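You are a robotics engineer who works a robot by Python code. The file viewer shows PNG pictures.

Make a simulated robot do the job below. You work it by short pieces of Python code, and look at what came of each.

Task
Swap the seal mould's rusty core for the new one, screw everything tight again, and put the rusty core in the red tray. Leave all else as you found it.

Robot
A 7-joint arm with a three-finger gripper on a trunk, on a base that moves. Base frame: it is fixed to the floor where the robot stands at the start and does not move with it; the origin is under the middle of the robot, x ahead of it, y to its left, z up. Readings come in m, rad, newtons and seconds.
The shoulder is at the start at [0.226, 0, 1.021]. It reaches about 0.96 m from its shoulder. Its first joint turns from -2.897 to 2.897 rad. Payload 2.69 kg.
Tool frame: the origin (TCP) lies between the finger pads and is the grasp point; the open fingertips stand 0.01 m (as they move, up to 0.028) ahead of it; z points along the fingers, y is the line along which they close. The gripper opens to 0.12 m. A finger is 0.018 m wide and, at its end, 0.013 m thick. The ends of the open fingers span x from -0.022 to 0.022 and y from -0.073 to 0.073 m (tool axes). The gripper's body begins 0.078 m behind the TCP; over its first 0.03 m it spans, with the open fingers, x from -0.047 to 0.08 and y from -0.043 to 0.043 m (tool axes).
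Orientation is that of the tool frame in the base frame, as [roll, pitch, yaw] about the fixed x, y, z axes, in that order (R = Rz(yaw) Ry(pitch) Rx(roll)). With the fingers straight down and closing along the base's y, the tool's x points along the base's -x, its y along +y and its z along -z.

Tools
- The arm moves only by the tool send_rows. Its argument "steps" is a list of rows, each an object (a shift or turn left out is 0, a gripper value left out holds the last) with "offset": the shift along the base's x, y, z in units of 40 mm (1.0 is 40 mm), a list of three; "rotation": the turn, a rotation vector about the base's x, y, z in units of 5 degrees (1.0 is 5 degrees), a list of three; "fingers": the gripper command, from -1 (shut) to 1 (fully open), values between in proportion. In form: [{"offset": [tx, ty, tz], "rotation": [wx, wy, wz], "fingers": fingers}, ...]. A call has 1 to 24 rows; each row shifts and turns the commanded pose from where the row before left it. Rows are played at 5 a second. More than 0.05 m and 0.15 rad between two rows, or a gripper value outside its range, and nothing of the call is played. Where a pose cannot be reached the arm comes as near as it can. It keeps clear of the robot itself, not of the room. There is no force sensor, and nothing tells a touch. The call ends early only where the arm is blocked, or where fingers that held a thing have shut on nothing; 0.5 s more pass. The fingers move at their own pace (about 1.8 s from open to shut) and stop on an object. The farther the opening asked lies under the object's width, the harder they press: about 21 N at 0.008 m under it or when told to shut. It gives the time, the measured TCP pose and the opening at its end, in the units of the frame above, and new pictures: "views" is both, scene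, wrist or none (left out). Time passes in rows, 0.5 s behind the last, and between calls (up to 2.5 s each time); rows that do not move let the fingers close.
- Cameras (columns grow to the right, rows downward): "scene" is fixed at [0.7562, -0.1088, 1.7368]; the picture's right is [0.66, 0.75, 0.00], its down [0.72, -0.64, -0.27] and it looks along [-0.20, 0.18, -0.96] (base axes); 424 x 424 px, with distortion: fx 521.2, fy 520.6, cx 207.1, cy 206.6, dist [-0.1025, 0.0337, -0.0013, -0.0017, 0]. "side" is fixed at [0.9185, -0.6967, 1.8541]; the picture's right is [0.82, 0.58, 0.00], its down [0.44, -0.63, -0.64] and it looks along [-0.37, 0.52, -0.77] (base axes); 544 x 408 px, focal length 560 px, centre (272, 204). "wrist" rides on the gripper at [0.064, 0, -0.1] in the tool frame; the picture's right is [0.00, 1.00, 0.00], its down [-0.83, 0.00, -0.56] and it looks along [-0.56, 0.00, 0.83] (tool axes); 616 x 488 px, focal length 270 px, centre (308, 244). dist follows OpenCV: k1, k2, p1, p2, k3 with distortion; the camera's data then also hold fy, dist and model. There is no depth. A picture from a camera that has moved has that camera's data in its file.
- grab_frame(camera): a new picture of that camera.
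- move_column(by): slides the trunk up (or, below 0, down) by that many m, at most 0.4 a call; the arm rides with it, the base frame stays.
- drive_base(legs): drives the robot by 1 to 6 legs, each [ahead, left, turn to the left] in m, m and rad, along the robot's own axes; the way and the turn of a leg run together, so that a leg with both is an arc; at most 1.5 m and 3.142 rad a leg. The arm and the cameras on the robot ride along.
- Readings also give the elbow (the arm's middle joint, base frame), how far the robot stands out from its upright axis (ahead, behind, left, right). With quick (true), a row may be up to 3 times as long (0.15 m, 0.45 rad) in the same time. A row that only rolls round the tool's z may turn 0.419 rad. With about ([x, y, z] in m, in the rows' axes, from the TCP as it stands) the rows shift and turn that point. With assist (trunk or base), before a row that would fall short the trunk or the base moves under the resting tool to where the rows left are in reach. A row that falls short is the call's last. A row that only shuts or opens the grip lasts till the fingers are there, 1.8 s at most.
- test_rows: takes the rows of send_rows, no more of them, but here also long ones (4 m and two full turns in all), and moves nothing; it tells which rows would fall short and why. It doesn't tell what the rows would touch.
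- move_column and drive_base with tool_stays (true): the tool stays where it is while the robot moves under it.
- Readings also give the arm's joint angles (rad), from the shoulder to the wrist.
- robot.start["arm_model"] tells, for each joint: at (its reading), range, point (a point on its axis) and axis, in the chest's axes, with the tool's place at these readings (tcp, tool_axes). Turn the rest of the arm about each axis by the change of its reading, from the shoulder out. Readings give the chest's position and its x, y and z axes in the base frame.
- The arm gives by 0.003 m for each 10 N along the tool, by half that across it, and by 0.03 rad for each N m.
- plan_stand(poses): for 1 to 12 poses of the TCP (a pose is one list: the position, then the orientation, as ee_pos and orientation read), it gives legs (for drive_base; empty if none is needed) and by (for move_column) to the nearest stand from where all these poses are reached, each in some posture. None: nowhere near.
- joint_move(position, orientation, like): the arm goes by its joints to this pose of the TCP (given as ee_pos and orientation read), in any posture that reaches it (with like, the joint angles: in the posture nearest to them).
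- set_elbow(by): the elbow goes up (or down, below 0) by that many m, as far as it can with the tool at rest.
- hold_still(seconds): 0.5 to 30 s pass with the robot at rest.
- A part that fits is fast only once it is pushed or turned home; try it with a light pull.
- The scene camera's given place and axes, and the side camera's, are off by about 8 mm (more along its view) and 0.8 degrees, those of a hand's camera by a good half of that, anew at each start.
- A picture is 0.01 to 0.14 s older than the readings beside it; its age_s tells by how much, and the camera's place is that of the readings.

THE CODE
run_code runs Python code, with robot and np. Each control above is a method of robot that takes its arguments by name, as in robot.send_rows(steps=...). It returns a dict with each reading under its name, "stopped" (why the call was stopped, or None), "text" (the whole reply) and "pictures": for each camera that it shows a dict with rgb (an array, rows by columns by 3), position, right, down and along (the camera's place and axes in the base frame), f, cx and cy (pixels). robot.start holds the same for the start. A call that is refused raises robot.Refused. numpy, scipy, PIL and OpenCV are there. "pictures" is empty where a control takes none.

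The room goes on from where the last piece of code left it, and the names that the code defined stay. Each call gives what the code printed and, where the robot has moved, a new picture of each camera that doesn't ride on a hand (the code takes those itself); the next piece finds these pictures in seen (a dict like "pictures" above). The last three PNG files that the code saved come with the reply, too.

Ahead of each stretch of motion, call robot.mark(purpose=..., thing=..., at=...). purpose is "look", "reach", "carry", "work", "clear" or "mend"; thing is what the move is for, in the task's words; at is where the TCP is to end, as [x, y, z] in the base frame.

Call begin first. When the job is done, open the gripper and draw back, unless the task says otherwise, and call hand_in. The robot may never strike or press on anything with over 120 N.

Request:
begin()

```text
The code runs in /workdir/runs/start0.
time_s: 0.0
ee_pos: [0.3091, -0.3033, 1.0956]
orientation: [-3.141, 0.001, 3.141]
width: 0.1201
joint angles: [0.171, 1.934, 0.867, 2.021, -2.255, -1.972, -2.471]
elbow: [0.5451, -0.0812, 1.1687]
trunk travel left (down, up): [-0.598, 0.015]
robot x, y, heading: [-0.0011, 0.0005, 0.001]
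stands out: [0.618, 0.306, 0.306, 0.386]
chest position: [0.1262, -0.0005, 1.0205]
chest axes: [[1.0, 0.0, 0.0], [0.0, 1.0, 0.0], [0.0, 0.0, 1.0]]
at 0 s; pictures: scene, side
```

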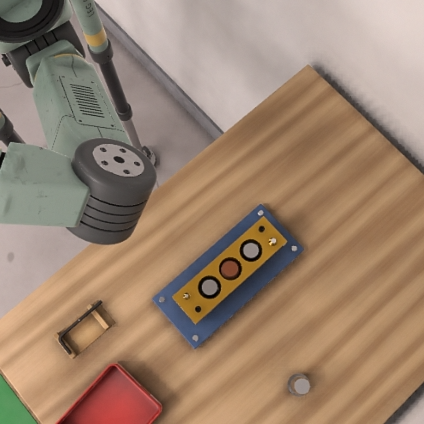

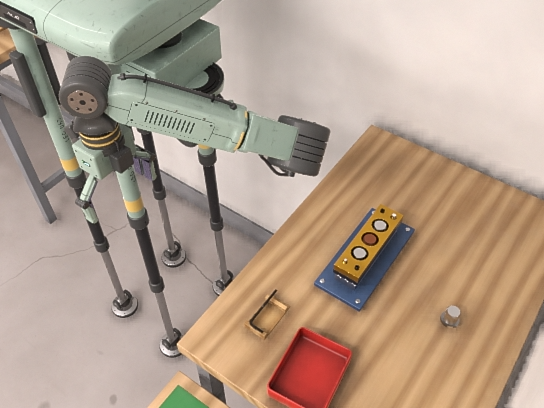

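```python
import numpy as np, cv2
from PIL import Image
print(robot.start.keys())
print(robot.start['text'])
print(robot.start['arm_model'])
for k,p in robot.start['pictures'].items():
    print(k,{a:b for a,b in p.items() if a!='rgb'})
def up(img,box,s,name):
    x0,y0,x1,y1=box
    c=cv2.resize(img[y0:y1,x0:x1],None,fx=s,fy=s,interpolation=cv2.INTER_CUBIC)
    Image.fromarray(c).save(name)
S=robot.start['pictures']
up(S['scene']['rgb'],(140,190,320,370),6,'a.png')
up(S['side']['rgb'],(300,190,430,320),8,'b.png')
w=robot.grab_frame(camera='wrist')
print(w['text'])
Image.fromarray(w['pictures']['wrist']['rgb']).save('c.png')
print({a:b for a,b in w['pictures']['wrist'].items() if a!='rgb'})
```

```text
dict_keys(['stopped', 'text', 'time_s', 'ee_pos', 'orientation', 'width', 'joint angles', 'elbow', 'trunk travel left (down, up)', 'robot x, y, heading', 'stands out', 'chest position', 'chest axes', 'pictures', 'arm_model'])
time_s: 0.0
ee_pos: [0.3091, -0.3033, 1.0956]
orientation: [-3.141, 0.001, 3.141]
width: 0.1201
joint angles: [0.171, 1.934, 0.867, 2.021, -2.255, -1.972, -2.471]
elbow: [0.5451, -0.0812, 1.1687]
trunk travel left (down, up): [-0.598, 0.015]
robot x, y, heading: [-0.0011, 0.0005, 0.001]
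stands out: [0.618, 0.306, 0.306, 0.386]
chest position: [0.1262, -0.0005, 1.0205]
chest axes: [[1.0, 0.0, 0.0], [0.0, 1.0, 0.0], [0.0, 0.0, 1.0]]
{'at': [0.17104, 1.9333, 0.86778, 2.02127, -2.25514, -1.9717, -2.47069], 'range': [[-2.86234, 2.86234], [-1.15192, 2.16421], [-2.56563, 2.56563], [0.03491, 2.56563], [-2.86234, 2.86234], [-2.00713, 2.00713], [-3.00197, 3.00197]], 'point': [[0.1, 0.0, 0.1], [0.1, 0.0, 0.0], [0.1995, -0.0172, 0.0383], [0.4191, -0.0825, 0.149], [0.3598, -0.1644, 0.2145], [0.1832, -0.3045, 0.3099], [0.1832, -0.3045, 0.2399]], 'axis': [[0.0, 0.0, -1.0], [-0.1703, -0.9854, 0.0], [0.9213, -0.1592, 0.3547], [0.1565, -0.6832, -0.7133], [-0.7215, -0.5723, 0.3898], [-0.6216, 0.7833, -0.0004], [0.0006, 0.0, -1.0]], 'slides': [False, False, False, False, False, False, False], 'tcp': [0.1833, -0.3045, 0.0745], 'tool_axes': [[-1.0, 0.0001, -0.0006], [0.0001, 1.0, 0.0], [0.0006, 0.0, -1.0]]}
scene {'position': array([ 0.7562, -0.1088,  1.7368]), 'right': array([0.6647, 0.7471, 0.    ]), 'down': array([ 0.7189, -0.6396, -0.2722]), 'along': array([-0.2033,  0.1809, -0.9623]), 'f': 521.2, 'cx': 207.1, 'cy': 206.6, 'fy': 520.6, 'dist': array([-0.1025,  0.0337, -0.0013, -0.0017,  0.    ]), 'model': 'radial', 'age_s': 0.038}
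wrist {'position': array([ 0.2451, -0.3039,  1.1959]), 'right': array([-0.005,  1.   , -0.001]), 'down': array([0.8303, 0.0047, 0.5573]), 'along': array([ 0.5573,  0.002 , -0.8303]), 'f': 269.9, 'cx': 308.0, 'cy': 244.0, 'age_s': 0.028}
side {'position': array([ 0.9185, -0.6967,  1.8541]), 'right': array([0.8172, 0.5763, 0.    ]), 'down': array([ 0.444 , -0.6296, -0.6375]), 'along': array([-0.3674,  0.521 , -0.7704]), 'f': 560.5, 'cx': 272.0, 'cy': 204.0, 'age_s': 0.029}
taken
{'position': array([ 0.2451, -0.3039,  1.1959]), 'right': array([-0.005,  1.   , -0.001]), 'down': array([0.8303, 0.0047, 0.5573]), 'along': array([ 0.5573,  0.002 , -0.8303]), 'f': 269.9, 'cx': 308.0, 'cy': 244.0, 'age_s': 0.028}
at 0 s; pictures: a.png, b.png, c.png
```

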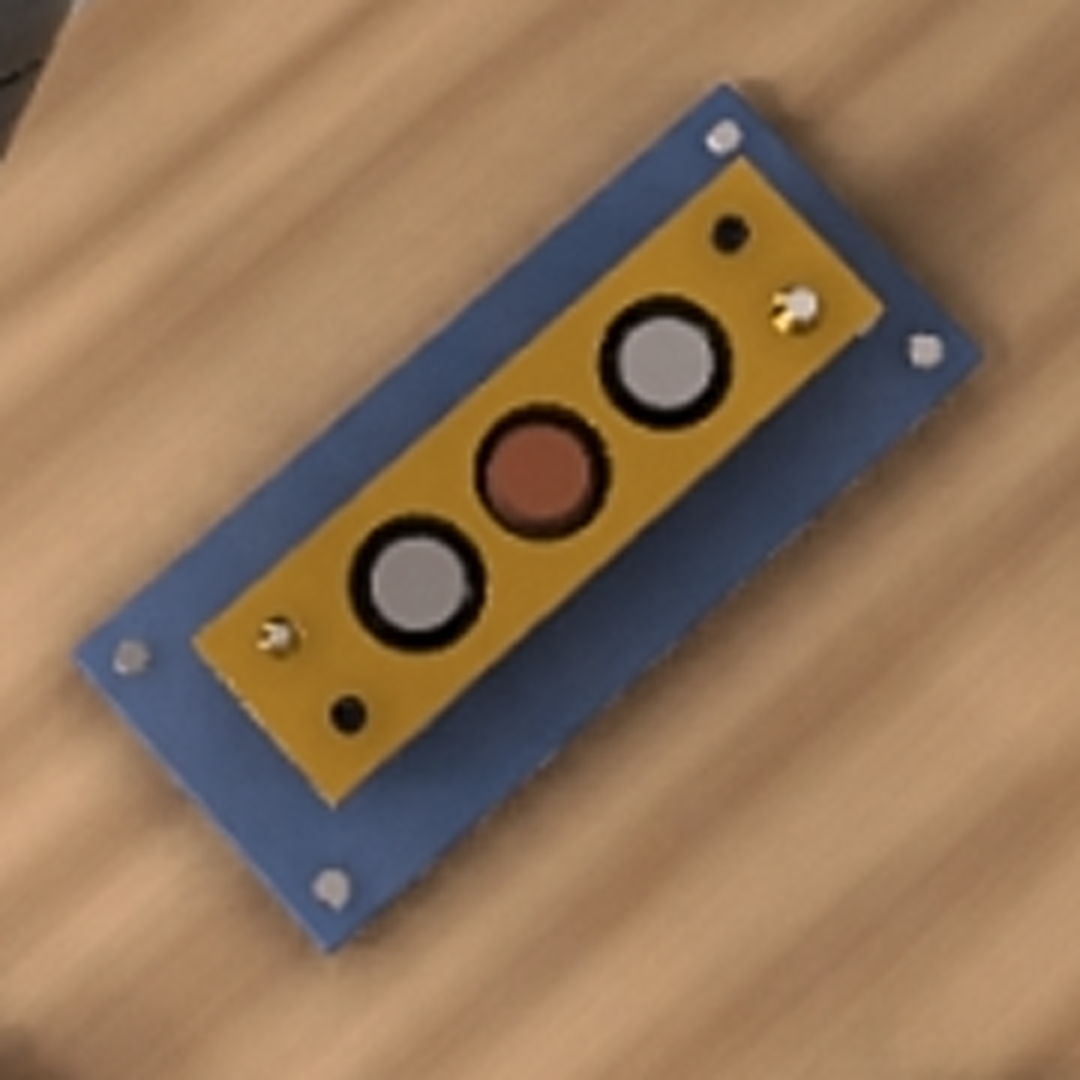

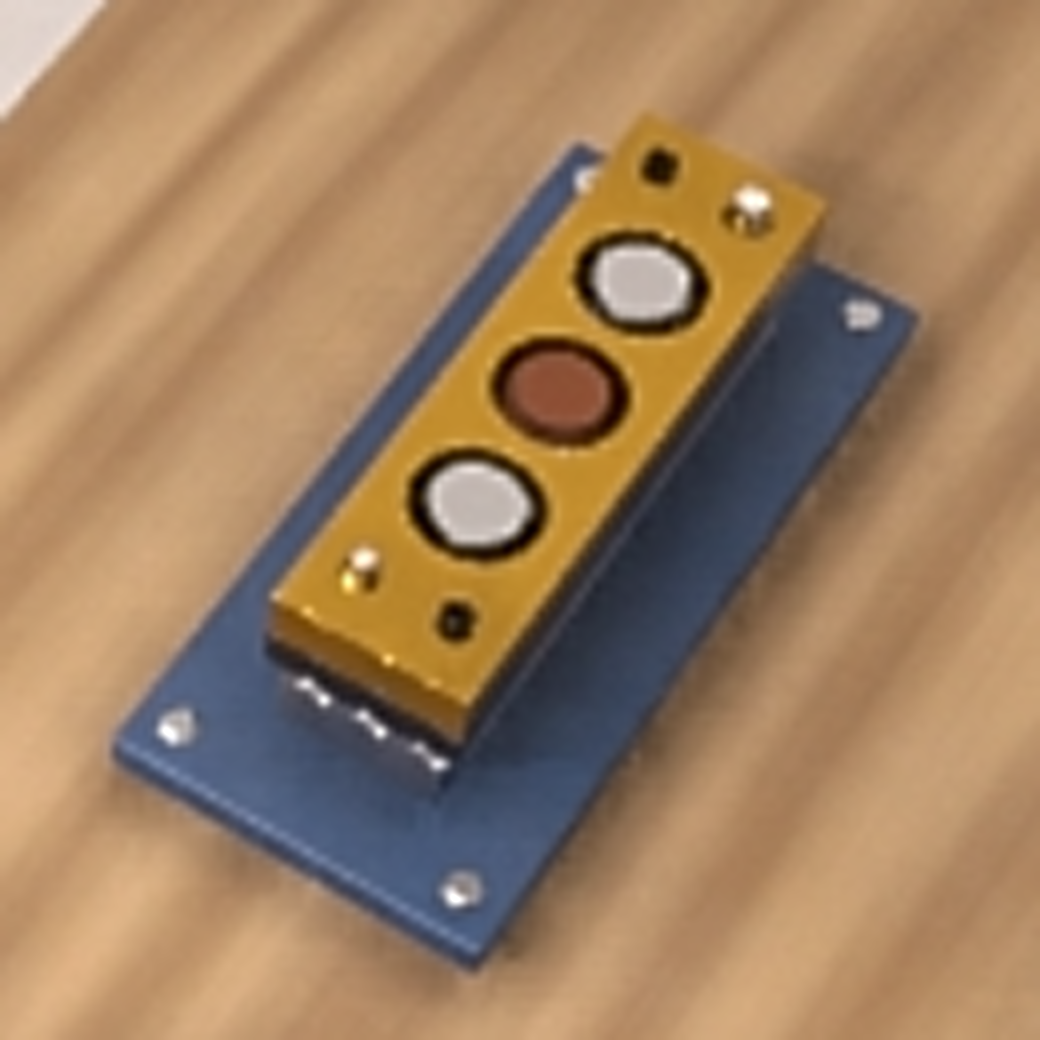

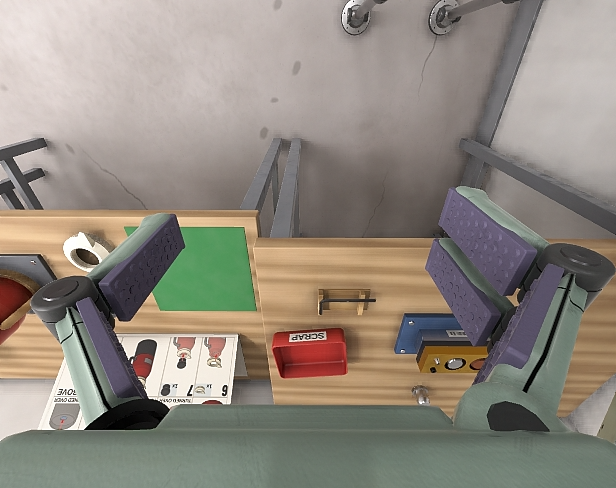

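```python
def grab(cam,n=6):
    ps=[robot.grab_frame(camera=cam)['pictures'][cam] for i in range(n)]
    p=dict(ps[-1]); p['rgb']=np.mean([q['rgb'].astype(float) for q in ps],0).round().astype(np.uint8)
    return p
P0={c:grab(c,10) for c in ['scene','side','wrist']}
def crop(img,box,s):
    x0,y0,x1,y1=box
    return cv2.resize(img[y0:y1,x0:x1],None,fx=s,fy=s,interpolation=cv2.INTER_CUBIC)
a=np.hstack([crop(P0['scene']['rgb'],(45,290,125,370),8),crop(P0['side']['rgb'],(228,275,308,355),8)])
b=np.hstack([crop(P0['scene']['rgb'],(280,365,320,405),16),crop(P0['side']['rgb'],(432,296,472,336),16)])
Image.fromarray(np.vstack([a,b])).save('a.png')
Image.fromarray(crop(P0['wrist']['rgb'],(260,270,500,420),6)[::-1,::-1]).save('b.png')
Image.fromarray(crop(P0['wrist']['rgb'],(0,200,280,440),4)[::-1,::-1]).save('c.png')
```

```text
at 0 s; pictures: a.png, b.png, c.png
```

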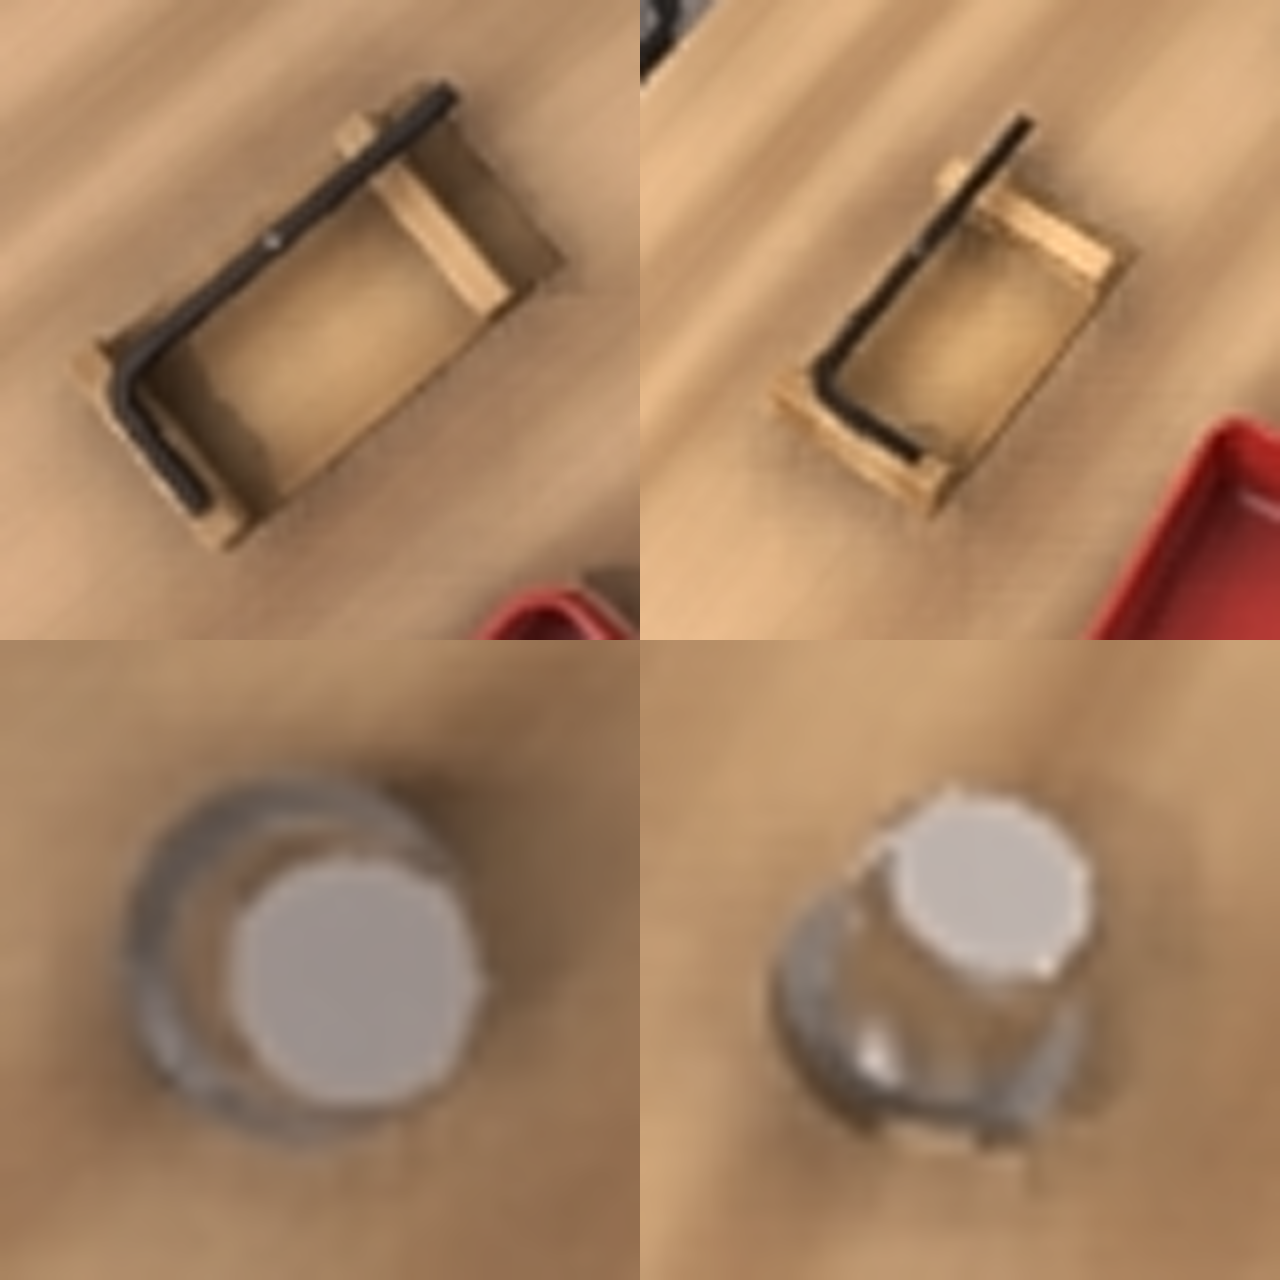

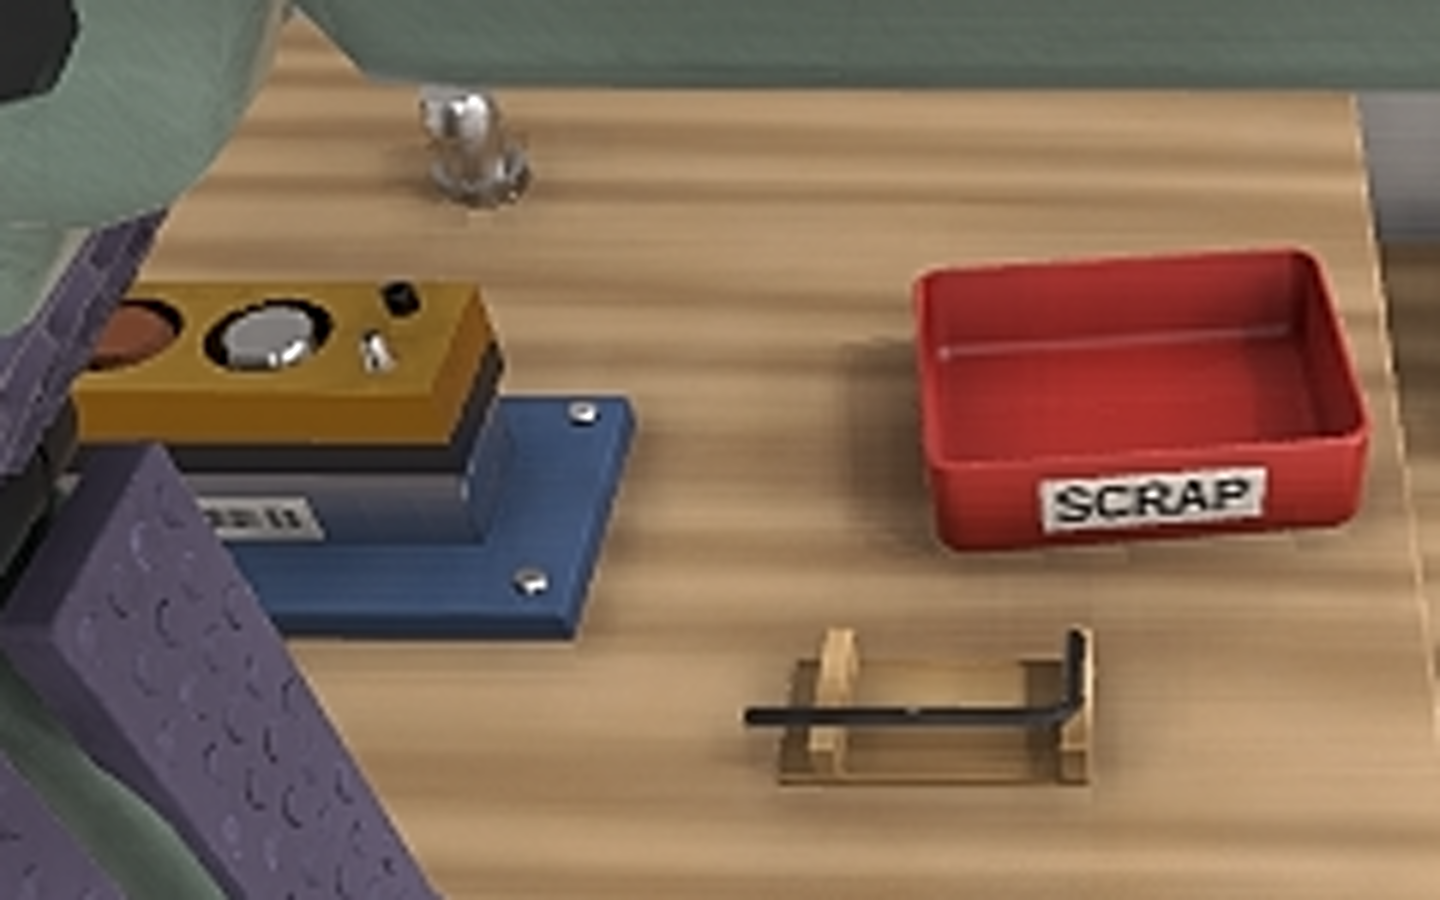

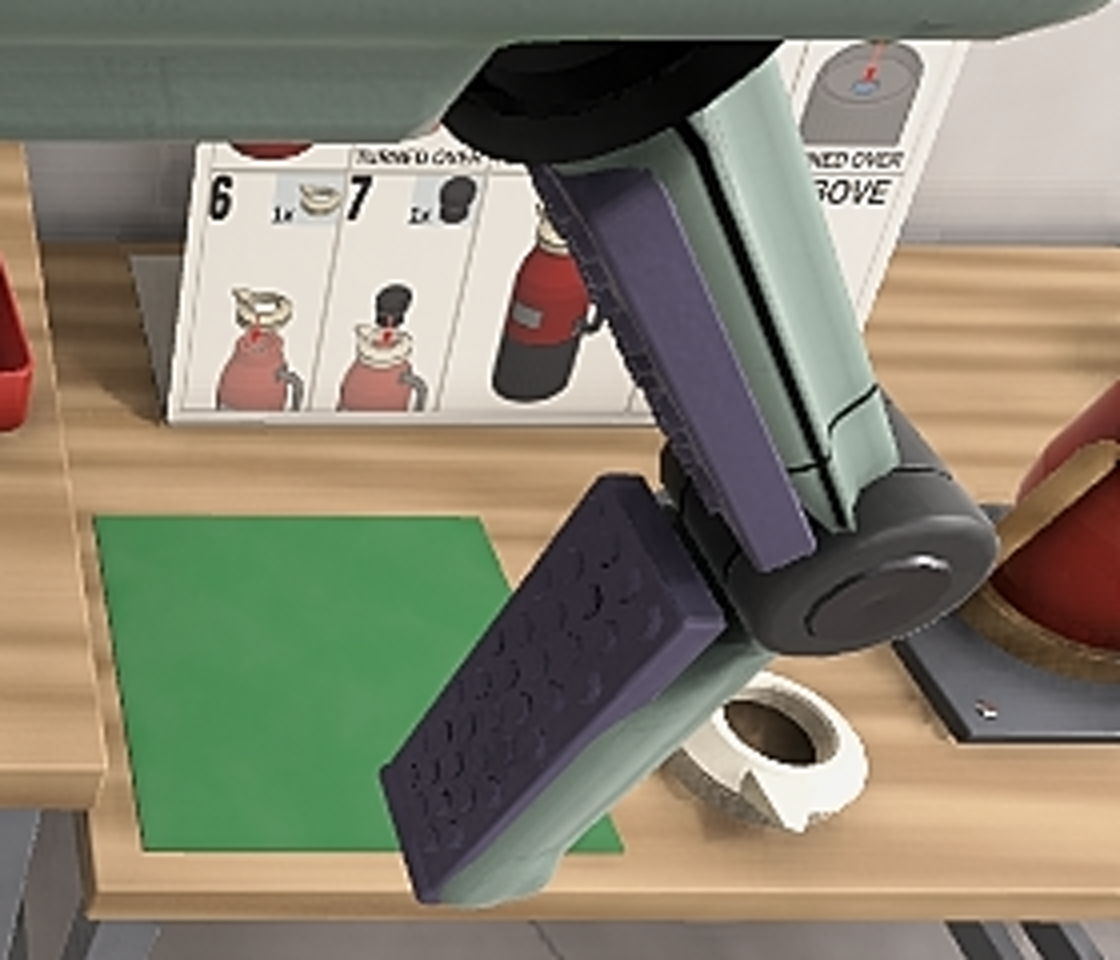

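```python
from scipy.spatial.transform import Rotation as Rot
from scipy.optimize import least_squares
np.set_printoptions(precision=4,suppress=True,linewidth=160)
def ray(p,u,v):
    fx=p['f'];fy=p.get('fy',fx)
    if 'dist' in p:
        K=np.array([[fx,0,p['cx']],[0,fy,p['cy']],[0,0,1]])
        x,y=cv2.undistortPoints(np.array([[[u,v]]],float),K,np.array(p['dist']))[0,0]
    else: x=(u-p['cx'])/fx;y=(v-p['cy'])/fy
    d=np.array(p['along'])+x*np.array(p['right'])+y*np.array(p['down'])
    return np.array(p['position']),d/np.linalg.norm(d)
def proj(p,X):
    X=np.atleast_2d(X)-p['position']
    z=X@p['along'];x=X@p['right']/z;y=X@p['down']/z
    if 'dist' in p:
        k1,k2,p1,p2,k3=p['dist'];r=x*x+y*y;s=1+k1*r+k2*r*r+k3*r**3
        x,y=x*s+2*p1*x*y+p2*(r+2*x*x),y*s+p1*(r+2*y*y)+2*p2*x*y
    return np.stack([p['cx']+p['f']*x,p['cy']+p.get('fy',p['f'])*y],1)
def tri(obs):
    A=np.zeros((3,3));b=np.zeros(3);rs=[ray(*o) for o in obs]
    for o,d in rs:
        M=np.eye(3)-np.outer(d,d);A+=M;b+=M@o
    X=np.linalg.solve(A,b)
    return X,np.array([np.linalg.norm(np.cross(X-o,d)) for o,d in rs])
def onz(p,u,v,z):
    o,d=ray(p,u,v);return o+d*(z-o[2])/d[2]
def uc(x,y,x0,y0,s): return (x0+(x+.5)/s-.5,y0+(y+.5)/s-.5)
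sc=lambda x,y:(P0['scene'],*uc(x,y,140,190,6))
sd=lambda x,y:(P0['side'],*uc(x,y,300,190,8))
wr=lambda x,y:(P0['wrist'],*uc(1439-x,899-y,260,270,6))
sck=lambda x,y:(P0['scene'],*uc(x,y,45,290,8))
sdk=lambda x,y:(P0['side'],*uc(x-640,y,228,275,8))
pts={'Y_nr':[sc(192,640),sd(272,597),wr(432,391)],'Y_fr':[sc(335,806),sd(467,706),wr(478,283)],
'Y_nl':[sc(742,155),sd(645,112)],'Y_fl':[sc(884,309),sd(824,202)],
'screwR':[sc(349,714),sd(456,619),wr(401,291)],'screwL':[sc(730,233),sd(660,163)],
'pinR':[sc(277,634),sd(364,558),wr(372,336)],'pinL':[sc(801,303),sd(754,198)],
'coreR':[sc(417,582),sd(477,503),wr(265,332)],'coreM':[sc(540,470),sd(560,390)],'coreL':[sc(666,362),sd(642,282)],
'B_nr':[sc(74,655),sd(112,745),wr(577,618)],'B_fr':[sc(330,955),sd(478,958),wr(632,398)],'B_nl':[sc(725,82),sd(578,142)],'B_fl':[sc(984,353),sd(921,316)],
'bolt_nr':[sc(130,657),sd(176,726),wr(530,579)],'bolt_fr':[sc(331,888),sd(461,888),wr(582,410)],
'keyend':[sck(452,92),sdk(1028,120),wr(745,717)],'keybend':[sck(122,385),sdk(820,380),wr(1070,712)],'keytip':[sck(203,507),sdk(920,458),wr(1076,634)],
'newtop':[(P0['scene'],*uc(355,982-640,280,365,16)),(P0['side'],*uc(990-640,885-640,432,296,16))]}
for k,o in pts.items():
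    print(k,*tri(o[:2]),'|',*(tri(o) if len(o)>2 else ''))
```

```text
Y_nr [ 0.6496 -0.0923  0.8729] [0.0001 0.0001] | [ 0.6573 -0.1003  0.91  ] [0.0079 0.0127 0.0075]
Y_fr [ 0.7088 -0.0929  0.8746] [0.0009 0.0009] | [ 0.7138 -0.1001  0.9092] [0.0071 0.0122 0.0074]
Y_nl [0.6483 0.1177 0.8632] [0.0001 0.0001] |
Y_fl [0.7073 0.1157 0.8659] [0.0016 0.0016] |
screwR [ 0.6936 -0.0737  0.8778] [0.0003 0.0003] | [ 0.6995 -0.0824  0.9148] [0.0078 0.0127 0.0076]
screwL [0.6633 0.0972 0.8711] [0.0006 0.0006] |
pinR [ 0.6652 -0.0741  0.8824] [0.0002 0.0002] | [ 0.6719 -0.0824  0.918 ] [0.0075 0.0122 0.0073]
pinL [0.6919 0.097  0.8761] [0.0006 0.0006] |
coreR [ 0.6787 -0.0355  0.8729] [0.0002 0.0002] | [ 0.685  -0.0453  0.9107] [0.0071 0.013  0.008 ]
coreM [0.6781 0.0111 0.871 ] [0. 0.] |
coreL [0.6784 0.0586 0.8685] [0.0004 0.0004] |
B_nr [ 0.6222 -0.1201  0.8111] [0.0002 0.0002] | [ 0.6314 -0.1277  0.8494] [0.0089 0.0119 0.0068]
B_fr [ 0.7363 -0.1209  0.8137] [0.001 0.001] | [ 0.7408 -0.1273  0.8511] [0.0077 0.0127 0.0079]
B_nl [0.6203 0.1458 0.8019] [0.0002 0.0002] |
B_fl [0.7352 0.1459 0.8018] [0.0005 0.0005] |
bolt_nr [ 0.6344 -0.1081  0.8164] [0. 0.] | [ 0.6428 -0.1149  0.8547] [0.0076 0.013  0.008 ]
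bolt_fr [ 0.7228 -0.108   0.8182] [0.0005 0.0005] | [ 0.7277 -0.1145  0.8555] [0.0073 0.0129 0.0082]
keyend [ 0.5699 -0.1887  0.8267] [0.0008 0.0008] | [ 0.5796 -0.1917  0.8591] [0.0067 0.0117 0.0077]
keybend [ 0.5715 -0.2818  0.8281] [0.0001 0.0001] | [ 0.5814 -0.283   0.8596] [0.0079 0.0107 0.0068]
keytip [ 0.6037 -0.2844  0.8271] [0.0009 0.0009] | [ 0.6129 -0.285   0.8601] [0.0081 0.0117 0.0077]
newtop [ 0.8995 -0.0291  0.8419] [0.0019 0.0019] |
at 0 s; pictures: none, as the robot has not moved
```

```python
AM=robot.start['arm_model']
def fk(q,chest=np.array([0.1262,-0.0005,1.0205]),allp=False):
    T=np.eye(4);ps=[]
    for i in range(7):
        a=np.array(AM['axis'][i]);a/=np.linalg.norm(a);p=np.array(AM['point'][i])
        ps.append(T[:3,:3]@p+T[:3,3]+chest)
        R=Rot.from_rotvec(a*(q[i]-AM['at'][i])).as_matrix()
        M=np.eye(4);M[:3,:3]=R;M[:3,3]=p-R@p;T=T@M
    pos=T[:3,:3]@np.array(AM['tcp'])+T[:3,3]+chest
    R=T[:3,:3]@np.array(AM['tool_axes']).T
    return (pos,R,np.array(ps)) if allp else (pos,R)
rng_=np.array(AM['range'])
def ik(pos,R,q0,w=0.01):
    def f(q):
        p,Q=fk(q);return np.r_[(p-pos)*5,Rot.from_matrix(Q@R.T).as_rotvec(),w*(q-q0)]
    r=least_squares(f,np.clip(q0,rng_[:,0]+1e-3,rng_[:,1]-1e-3),bounds=(rng_[:,0],rng_[:,1]))
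    return r.x,np.linalg.norm(r.fun[:6])
def adj(p,d):
    C=np.stack([p['right'],p['down'],p['along']],1)
    q=dict(p);q['position']=p['position']+C@d[:3]
    C2=C@Rot.from_rotvec(d[3:6]).as_matrix()
    q['right'],q['down'],q['along']=C2.T
    return q
names=list(pts)
cn={id(P0[c]):i for i,c in enumerate(['scene','side','wrist'])}
def res(x):
    D=x[:18].reshape(3,6);X=dict(zip(names,x[18:].reshape(-1,3)));r=[]
    cams=[adj(P0[c],D[i]) for i,c in enumerate(['scene','side','wrist'])]
    for k in names:
        for p,u,v in pts[k]: r+=list((proj(cams[cn[id(p)]],X[k])[0]-[u,v])/0.5)
    s=np.array([.006,.006,.012,.01,.01,.01])
    r+=list(D[0]/s)+list(D[1]/s)+list(D[2]/s/.55)
    for g in [['Y_nr','Y_fr','Y_nl','Y_fl'],['B_nr','B_fr','B_nl','B_fl'],['coreR','coreM','coreL'],['screwR','screwL'],['keyend','keybend','keytip']]:
        z=np.array([X[k][2] for k in g]);r+=list((z-z.mean())/.0003)
    return np.array(r)
x0=np.r_[np.zeros(18),np.concatenate([tri(pts[k])[0] for k in names])]
r=least_squares(res,x0);print(r.cost);D0=r.x[:18].reshape(3,6);print(D0)
sig=np.sqrt(np.diag(np.linalg.inv(r.jac.T@r.jac)))
for k,X,s in zip(names,r.x[18:].reshape(-1,3),sig[18:].reshape(-1,3)):print(k,X,s)
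C0={c:adj(P0[c],D0[i]) for i,c in enumerate(['scene','side','wrist'])}
for uv in [(155,190),(310,65),(0,315)]: print(onz(C0['scene'],*uv,0.84))
print(fk(np.zeros(7),allp=True))
```

```text
12.294773675046773
[[-0.0019  0.002  -0.0007 -0.0037 -0.0009  0.0001]
 [ 0.0028 -0.0036 -0.0006  0.0098  0.0028 -0.0039]
 [-0.0003 -0.0006  0.0015  0.0024 -0.0009  0.0013]]
Y_nr [ 0.6571 -0.0988  0.9149] [0.0051 0.0041 0.0063]
Y_fr [ 0.7134 -0.0988  0.9148] [0.0055 0.0041 0.0063]
Y_nl [0.657  0.0986 0.9148] [0.0054 0.0056 0.0063]
Y_fl [0.713  0.0979 0.9148] [0.0057 0.0056 0.0063]
screwR [ 0.6991 -0.081   0.92  ] [0.0054 0.0042 0.0063]
screwL [0.6709 0.0801 0.92  ] [0.0054 0.0054 0.0063]
pinR [ 0.6716 -0.0811  0.9233] [0.0052 0.0042 0.0062]
pinL [0.6981 0.0801 0.9245] [0.0056 0.0055 0.0069]
coreR [ 0.6847 -0.0442  0.9161] [0.0053 0.0044 0.0064]
coreM [ 0.6844 -0.0005  0.9161] [0.0054 0.0047 0.0064]
coreL [0.6851 0.044  0.9161] [0.0055 0.0051 0.0064]
B_nr [ 0.6309 -0.1264  0.856 ] [0.0052 0.0041 0.0069]
B_fr [ 0.7401 -0.1256  0.8561] [0.0058 0.0042 0.0069]
B_nl [0.6303 0.1255 0.8561] [0.0055 0.006  0.0069]
B_fl [0.7395 0.1257 0.8561] [0.0061 0.0061 0.0069]
bolt_nr [ 0.6424 -0.1135  0.8609] [0.0052 0.0042 0.0068]
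bolt_fr [ 0.727  -0.1131  0.8613] [0.0057 0.0042 0.0069]
keyend [ 0.5791 -0.1901  0.866 ] [0.0049 0.0038 0.0067]
keybend [ 0.5808 -0.2806  0.866 ] [0.0049 0.0036 0.0067]
keytip [ 0.6121 -0.2825  0.8661] [0.005  0.0036 0.0067]
newtop [ 0.8966 -0.0378  0.8847] [0.007  0.0049 0.0065]
[0.4834 0.0045 0.84  ]
[0.488  0.3958 0.84  ]
[ 0.4775 -0.3408  0.84  ]
(array([ 0.2263, -0.0005,  0.0652]), array([[-1.    ,  0.0001,  0.0001],
       [ 0.0001,  1.    , -0.0001],
       [-0.0001, -0.0001, -1.    ]]), array([[ 0.2262, -0.0005,  1.1205],
       [ 0.2262, -0.0005,  1.0205],
       [ 0.2262, -0.0005,  0.9125],
       [ 0.2615, -0.0005,  0.6605],
       [ 0.2262, -0.0005,  0.5453],
       [ 0.2262, -0.0005,  0.3006],
       [ 0.2263, -0.0005,  0.2306]]))
at 0 s; pictures: none, as the robot has not moved
```

```python
def gam(img,g=0.5,k=1): return (255*np.clip(k*img/255.,0,1)**g).astype(np.uint8)
P0b={c:grab(c,20) for c in ['scene','side','wrist']}
t=[]
for c,X in [('scene',[.6991,-.081,.92]),('scene',[.6709,.0801,.92]),('side',[.6991,-.081,.92]),('side',[.6709,.0801,.92]),('wrist',[.6991,-.081,.92]),('wrist',[.58,-.27,.866])]:
    u,v=proj(C0[c],np.array(X))[0].round().astype(int)
    t.append(gam(crop(P0b[c]['rgb'],(u-10,v-10,u+10,v+10),20),0.5,1.5))
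Image.fromarray(np.vstack([np.hstack(t[:3]),np.hstack(t[3:])])).save('a.png')
def re(o):return (C0[['scene','side','wrist'][cn[id(o[0])]]],o[1],o[2])
for k,o in {'floor_fl':[sck(563,262),sdk(1135,252),wr(797,660)],'wallL_far':[sck(497,305),sdk(1106,270),wr(840,629)],'wallR_far':[sck(222,548),sdk(932,497),wr(1095,629)]}.items():print(k,tri([re(a) for a in o]))
def Rkey(t):
    z=np.array([np.sin(t),0,-np.cos(t)]);x=np.array([0,-1.,0]);return np.stack([x,np.cross(z,x),z],1)
q0=np.array(robot.start['joint angles'])
for t in [0,30,45,60,70]:
    R=Rkey(np.radians(t));p=np.array([.58,-.24,.866])-R[:,2]*.018
    q,e=ik(p,R,q0);print(t,q,e,fk(q,allp=True)[2][3])
    R0=Rot.from_euler('xyz',robot.start['orientation']).as_matrix()
    rv=Rot.from_matrix(R@R0.T).as_rotvec()
    print(robot.test_rows(steps=[{'offset':list((p-robot.start['ee_pos'])/.04/8),'rotation':list(np.degrees(rv)/5/8)}]*8)['text'])
```

```text
floor_fl (array([ 0.6189, -0.197 ,  0.8498]), array([0.0005, 0.0008, 0.001 ]))
wallL_far (array([ 0.619 , -0.2118,  0.862 ]), array([0.0002, 0.0005, 0.0007]))
wallR_far (array([ 0.6198, -0.2869,  0.8611]), array([0.001 , 0.0008, 0.0006]))
0 [-0.46    2.1642  1.6729  2.0255 -2.0974 -1.2416 -3.002 ] 0.018721101124679288 [0.511  0.1014 1.2188]
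every row is in reach
30 [-0.4442  1.1852  1.2106  2.4113 -0.966  -2.0071 -3.002 ] 0.2509170570014609 [0.5458 0.115  0.8966]
would fall short: row 6, 7, 8 (row 6: joint 2, 7 at its end (1 is at the shoulder); short by 0.032 m and 0.157 rad; another posture of the arm reaches the last pose; with assist the robot looks for a place from which the rows are in reach)
45 [-0.481   1.1167  1.3807  2.5656 -0.5554 -2.0071 -3.002 ] 0.2492667121971673 [0.5316 0.1198 0.8686]
would fall short: row 5, 6, 7, 8 (row 5: joint 2, 7 at its end (1 is at the shoulder); short by 0.019 m and 0.105 rad; another posture of the arm reaches the last pose; with assist the robot looks for a place from which the rows are in reach)
60 [-0.4532  1.0711  1.6196  2.5656 -0.0678 -2.0071 -3.002 ] 0.2532750271286506 [0.525  0.1058 0.8465]
would fall short: row 5, 6, 7, 8 (row 5: joint 2, 7 at its end (1 is at the shoulder); short by 0.037 m and 0.209 rad; another posture of the arm reaches the last pose; with assist the robot looks for a place from which the rows are in reach)
70 [-0.2966  0.4502  1.5436  2.5591  0.8035 -2.0071 -2.3369] 0.0006539357359654867 [0.3872 0.0118 0.6968]
would fall short: row 4, 5, 6, 7, 8 (row 4: joint 2, 4, 7 at its end (1 is at the shoulder); short by 0.004 m and 0.017 rad; another posture of the arm reaches the last pose; with assist the robot looks for a place from which the rows are in reach)
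at 0 s; pictures: scene, side, a.png
```

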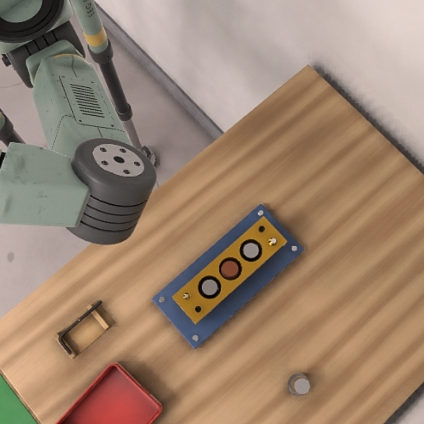

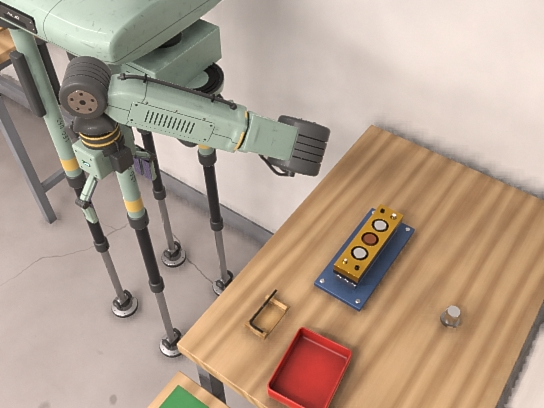

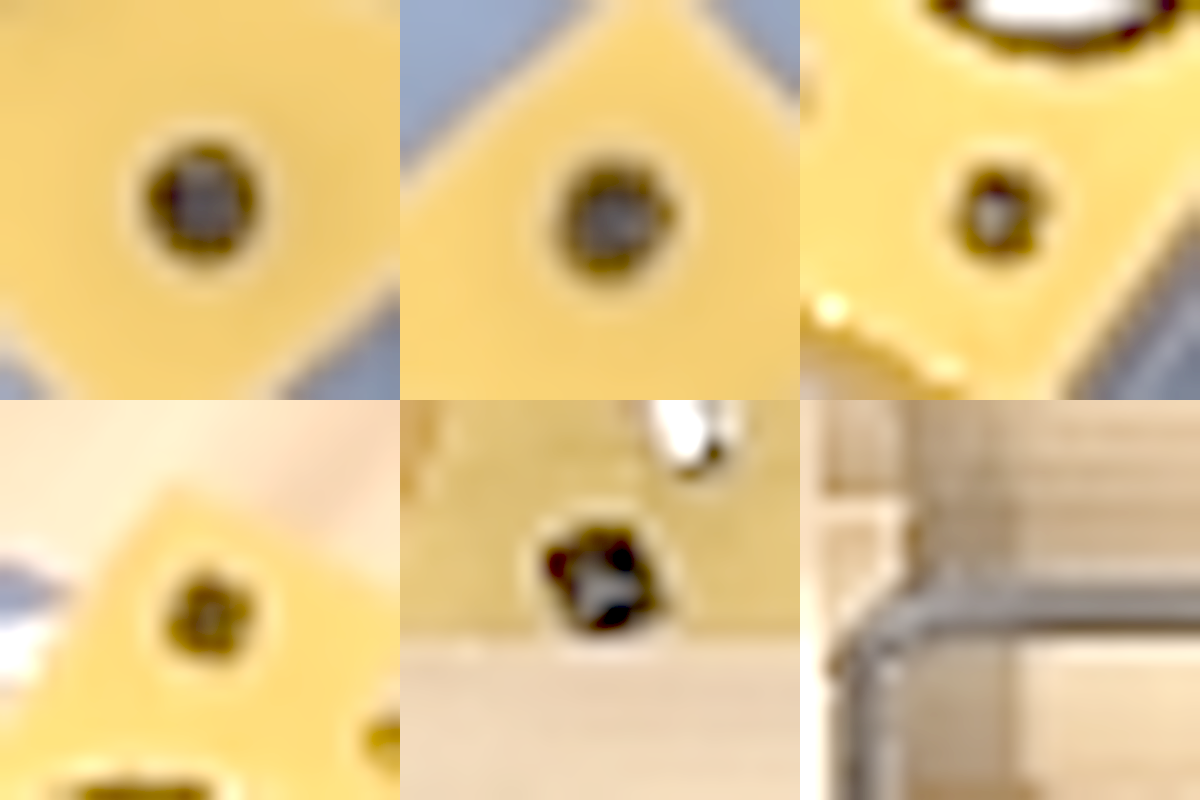

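```python
L1=np.hypot(.36,.0353);be=np.arctan2(.0353,.36)
def allik(pos,R,n=30,chest=np.array([0.1262,-0.0005,1.0205]),seed=0):
    g=np.random.default_rng(seed);out=[]
    off=chest-np.array([0.1262,-0.0005,1.0205])
    for i in range(n):
        q,e=ik(pos-off,R,g.uniform(rng_[:,0],rng_[:,1]),w=0.001)
        if e<2e-3: out.append(np.r_[q,fk(q,chest,True)[2][3]])
    return np.array(sorted(out,key=lambda a:(a[5]>0,a[2])))
import time;t0=time.time()
for t in [45,60]:
    R=Rkey(np.radians(t));p=np.array([.58,-.24,.866])-R[:,2]*.02
    print(t);print(allik(p,R,40).round(2));print(time.time()-t0)
```

```text
45
[[ 2.18  2.16 -1.69  2.49  1.41 -0.3  -0.98  0.08 -0.27  1.22]
 [ 1.5   0.49 -0.59  2.49  0.97 -2.01 -1.62  0.26 -0.19  0.72]
 [-0.3   1.61  1.49  2.49 -0.97 -2.01  2.69  0.58  0.07  1.04]
 [-0.3   1.61  1.49  2.49 -0.97 -2.01  2.69  0.58  0.07  1.04]
 [-0.3   1.61  1.49  2.49 -0.97 -2.01  2.69  0.58  0.07  1.04]
 [-0.31  1.79  1.55  2.49 -1.07 -1.85  2.58  0.57  0.07  1.1 ]
 [-1.03 -1.15  1.83  2.49  1.28 -1.3  -1.29  0.08 -0.3   0.88]
 [-1.03 -1.15  1.83  2.49  1.28 -1.3  -1.29  0.08 -0.3   0.88]
 [-1.64 -0.49  2.55  2.49  0.97 -2.01 -1.62  0.26 -0.19  0.72]
 [ 2.2   1.96 -1.61  2.49 -1.73  0.5   2.08  0.06 -0.29  1.16]
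 [ 2.2   1.92 -1.6   2.49 -1.73  0.54  2.07  0.06 -0.29  1.14]
 [ 2.2   1.8  -1.55  2.49 -1.74  0.66  2.03  0.05 -0.3   1.1 ]
 [ 1.99  0.85 -1.14  2.49 -1.96  1.6   1.74  0.14 -0.27  0.79]
 [ 1.5   0.49 -0.59  2.49 -2.17  2.01  1.52  0.26 -0.19  0.72]
 [ 1.5   0.49 -0.59  2.49 -2.17  2.01  1.52  0.26 -0.19  0.72]
 [ 1.5   0.49 -0.59  2.49 -2.17  2.01  1.52  0.26 -0.19  0.72]
 [ 1.5   0.49 -0.59  2.49 -2.17  2.01  1.52  0.26 -0.19  0.72]
 [ 1.5   0.49 -0.59  2.49 -2.17  2.01  1.52  0.26 -0.19  0.72]
 [-0.3   1.61  1.49  2.49  2.17  2.01 -0.46  0.58  0.07  1.04]
 [-0.3   1.61  1.49  2.49  2.17  2.01 -0.46  0.58  0.07  1.04]
 [-0.31  1.75  1.54  2.49  2.09  1.89 -0.54  0.57  0.07  1.09]
 [-0.31  1.83  1.56  2.49  2.06  1.82 -0.58  0.57  0.07  1.11]
 [-0.3   2.14  1.68  2.49  1.94  1.53 -0.71  0.53  0.05  1.21]
 [-0.29  2.16  1.69  2.49  1.93  1.51 -0.71  0.52  0.05  1.22]
 [-0.29  2.16  1.69  2.49  1.93  1.51 -0.71  0.52  0.05  1.22]
 [-1.09 -0.98  1.92  2.49 -1.92  1.47  1.79  0.11 -0.29  0.83]
 [-1.29 -0.69  2.16  2.49 -2.03  1.77  1.67  0.19 -0.24  0.75]]
2.4788658618927
60
[[ 2.24  2.08 -1.86  2.56 -0.12 -0.19  0.31  0.05 -0.27  1.19]
 [-0.78 -1.15  1.59  2.56  1.18 -0.89 -1.39  0.02 -0.26  0.87]
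 [-0.78 -1.15  1.59  2.56  1.18 -0.89 -1.39  0.02 -0.26  0.87]
 [-0.79 -1.    1.64  2.56  1.17 -1.03 -1.46  0.04 -0.24  0.83]
 [-0.8  -0.92  1.67  2.56  1.17 -1.11 -1.5   0.05 -0.23  0.8 ]
 [-0.83 -0.76  1.74  2.56  1.14 -1.25 -1.56  0.08 -0.21  0.76]
 [-0.17  1.84  1.76  2.56 -0.83 -2.01  2.4   0.58  0.03  1.11]
 [-0.17  1.84  1.76  2.56 -0.83 -2.01  2.4   0.58  0.03  1.11]
 [-0.17  1.85  1.76  2.56 -0.83 -2.    2.39  0.58  0.02  1.11]
 [-1.52 -0.23  2.57  2.56  0.97 -1.78 -1.85  0.24 -0.11  0.68]
 [-2.63 -0.23 -2.57  2.56 -2.29  1.97  1.13  0.31 -0.07  0.68]
 [ 2.35  1.42 -1.63  2.56 -1.99  0.65  1.91  0.   -0.28  0.96]
 [ 2.36  1.38 -1.62  2.56 -1.98  0.68  1.88  0.   -0.28  0.95]
 [ 2.36  1.26 -1.58  2.56 -1.97  0.79  1.81  0.01 -0.27  0.91]
 [ 0.67  0.21  0.41  2.56 -2.26  1.94  1.16  0.3  -0.08  0.68]
 [ 0.56  0.22  0.53  2.56 -2.28  1.96  1.14  0.31 -0.07  0.68]
 [ 0.36  0.26  0.74  2.56 -2.32  2.01  1.1   0.33 -0.06  0.68]
 [ 0.36  0.26  0.74  2.56 -2.32  2.01  1.1   0.33 -0.06  0.68]
 [-0.79 -1.03  1.63  2.56 -1.97  1.01  1.7   0.03 -0.25  0.84]
 [-0.17  1.84  1.76  2.56  2.32  2.01 -0.74  0.58  0.03  1.11]
 [-0.17  1.84  1.76  2.56  2.32  2.01 -0.74  0.58  0.03  1.11]
 [-0.84 -0.71  1.77  2.56 -2.01  1.3   1.56  0.09 -0.2   0.75]
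 [-0.84 -0.71  1.77  2.56 -2.01  1.3   1.55  0.09 -0.2   0.75]
 [-0.11  2.07  1.85  2.56  2.19  1.82 -0.9   0.55  0.    1.18]
 [-0.08  2.16  1.9   2.56  2.15  1.74 -0.96  0.53 -0.01  1.21]
 [-0.08  2.16  1.9   2.56  2.15  1.74 -0.96  0.53 -0.01  1.21]
 [-1.13 -0.34  2.14  2.56 -2.11  1.65  1.37  0.19 -0.14  0.69]]
5.443294286727905
at 0 s; pictures: none, as the robot has not moved
```

```python
def RY(yaw):  # fingers down, tool x at heading yaw (deg)
    a=np.radians(yaw);x=np.array([np.cos(a),np.sin(a),0]);z=np.array([0,0,-1.]);return np.stack([x,np.cross(z,x),z],1)
def Rm(r):return Rot.from_euler('xyz',r['orientation']).as_matrix()
last=robot.start
cmd={'p':np.array(last['ee_pos'],float),'R':Rm(last)}
def fg(w):return float(np.clip(w/0.06-1,-1,1))
def mkrows(poses,p=None,R=None):
    p=cmd['p'] if p is None else p;R=cmd['R'] if R is None else R;rows=[]
    for a in poses:
        row={'offset':[float(v) for v in (a[0]-p)/.04],'rotation':[float(v) for v in np.degrees(Rot.from_matrix(a[1]@R.T).as_rotvec())/5]}
        if len(a)>2 and a[2] is not None:row['fingers']=a[2]
        rows.append(row);p,R=a[0],a[1]
    return rows
def report(r):
    print('t',r['time_s'],'stop',r['stopped'],'p',np.array(r['ee_pos']),'err mm',((np.array(r['ee_pos'])-cmd['p'])*1e3).round(1),'rot err deg',np.degrees(Rot.from_matrix(Rm(r)@cmd['R'].T).as_rotvec()).round(2),'w',r['width'],'q',np.round(r['joint angles'],2))
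def play(poses,**k):
    global last
    for i in range(0,len(poses),24):
        ch=poses[i:i+24]
        r=robot.send_rows(steps=mkrows(ch),**k);last=r
        cmd['p'],cmd['R']=np.array(ch[-1][0]),ch[-1][1]
        report(r)
        if r['stopped']:
            print(r['text']);break
    return r
def seg(p0,R0,p1,R1,f=None,v=.035,w=.12,n=None,ease=True):
    p0=np.array(p0,float);p1=np.array(p1,float);rv=Rot.from_matrix(R1@R0.T).as_rotvec()
    if n is None:n=int(np.ceil(max(np.linalg.norm(p1-p0)/v,np.linalg.norm(rv)/w,1)))
    st=np.ones(n)
    if ease and n>=2: st=np.r_[.5,np.ones(n-1),.5]
    s=np.cumsum(st)/st.sum()
    return [(p0+(p1-p0)*a,Rot.from_rotvec(rv*a).as_matrix()@R0,f) for a in s]
def line(p1,R1=None,f=None,**k): return seg(cmd['p'],cmd['R'],p1,cmd['R'] if R1 is None else R1,f,**k)
def test(poses):
    k=int(np.ceil(len(poses)/24));ps=poses[::-1][::k][::-1]
    t=robot.test_rows(steps=mkrows(ps))['text'];print(t);return t.startswith('every')
W={}
def snap(name,n=6,save='w.png',s=2):
    p=grab('wrist',n);p['ee']=np.array(last['ee_pos']);p['R']=Rm(last);p['cmd']=(cmd['p'].copy(),cmd['R'].copy());p['width']=last['width'];W[name]=p
    if save:Image.fromarray(crop(p['rgb'],(0,0,616,488),s)).save(save)
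    return p
W['s']=dict(P0b['wrist'],ee=np.array(last['ee_pos']),R=Rm(last))
robot.mark(purpose='look',thing="seal mould's screws",at=[0.675,-0.115,0.985])
ps=line([0.56,-0.17,1.02],RY(120),f=fg(.03))
if test(ps):
    play(ps);snap('a',save='a.png');print(last['text'])
```

```text
every row is in reach
t 2.5 stop None p [ 0.5607 -0.1715  1.0192] err mm [ 0.7 -1.5 -0.8] rot err deg [-0.02  0.16  0.15] w 0.0304 q [-0.63  1.89  1.1   2.02 -2.08 -1.82 -0.49]
time_s: 2.5
ee_pos: [0.5607, -0.1715, 1.0192]
orientation: [-3.139, -0.001, 2.097]
width: 0.0304
joint angles: [-0.627, 1.894, 1.103, 2.018, -2.079, -1.822, -0.487]
elbow: [0.5139, 0.1712, 1.1471]
joints allow a turn about the tool's z of: [3.491, -2.618]
trunk travel left (down, up): [-0.598, 0.015]
robot x, y, heading: [-0.0011, 0.0005, 0.001]
stands out: [0.615, 0.306, 0.306, 0.306]
chest position: [0.1253, -0.0011, 1.0196]
chest axes: [[1.0, 0.0, -0.0001], [0.0, 1.0, 0.0], [0.0001, 0.0, 1.0]]
at 2 s; pictures: scene, side, a.png
```

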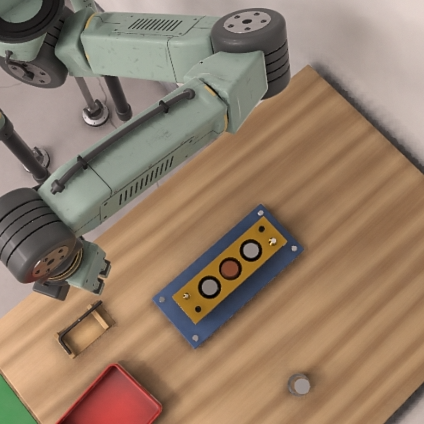

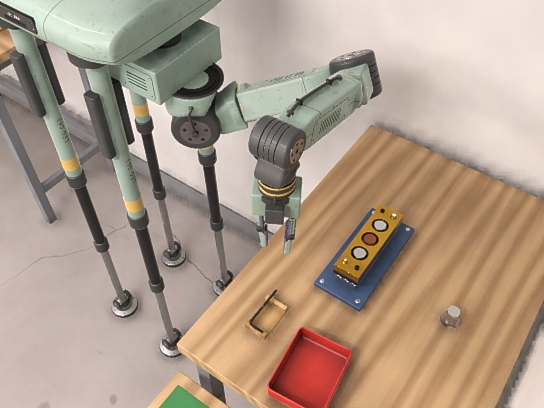

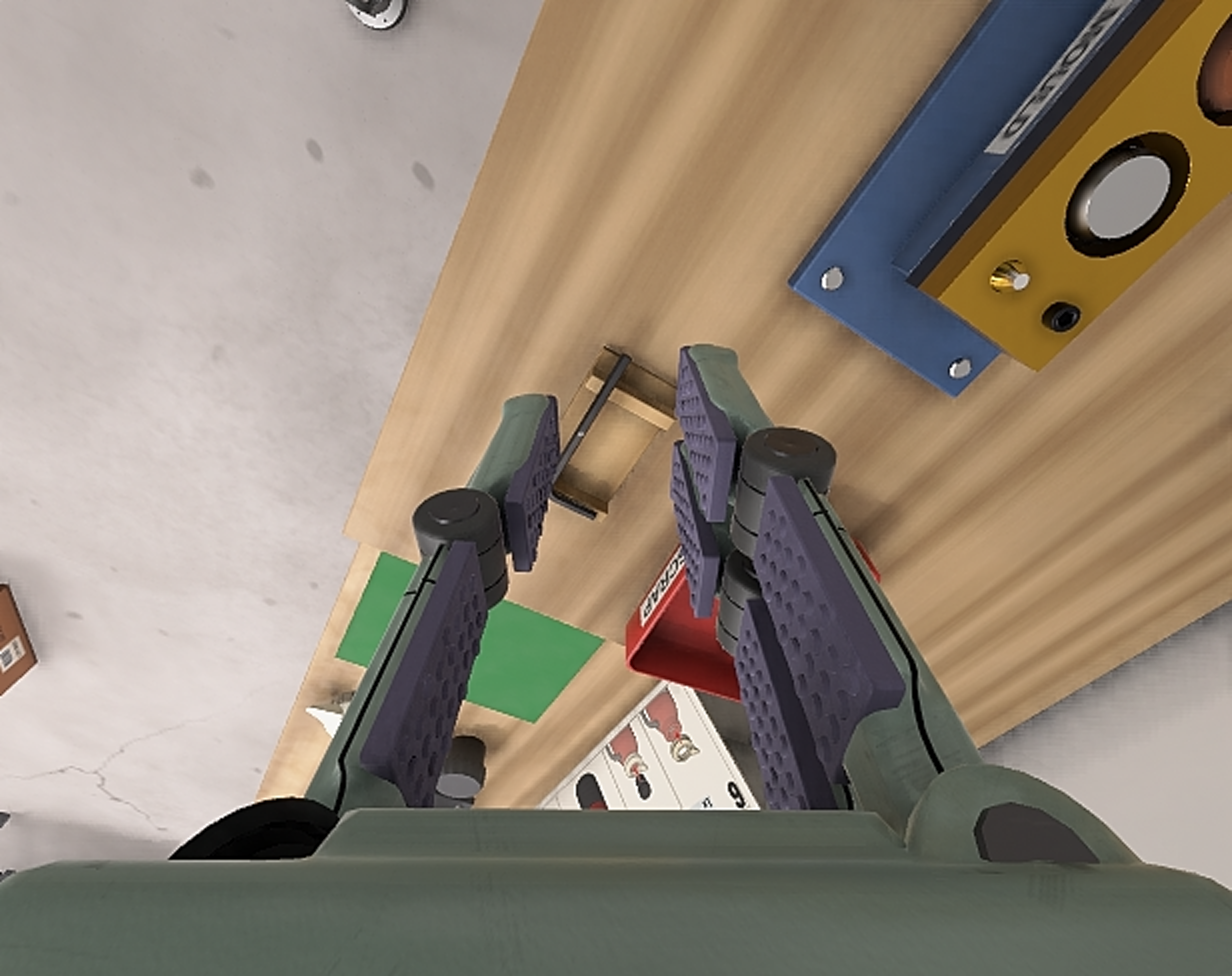

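```python
p=snap('a',n=16,save=None)
Image.fromarray(gam(crop(p['rgb'],(485,120,555,180),16),.6,1.3)).save('a.png')
Image.fromarray(gam(crop(p['rgb'],(265,165,350,270),11),.6,1.2)).save('b.png')
```

```text
at 2 s; pictures: a.png, b.png
```

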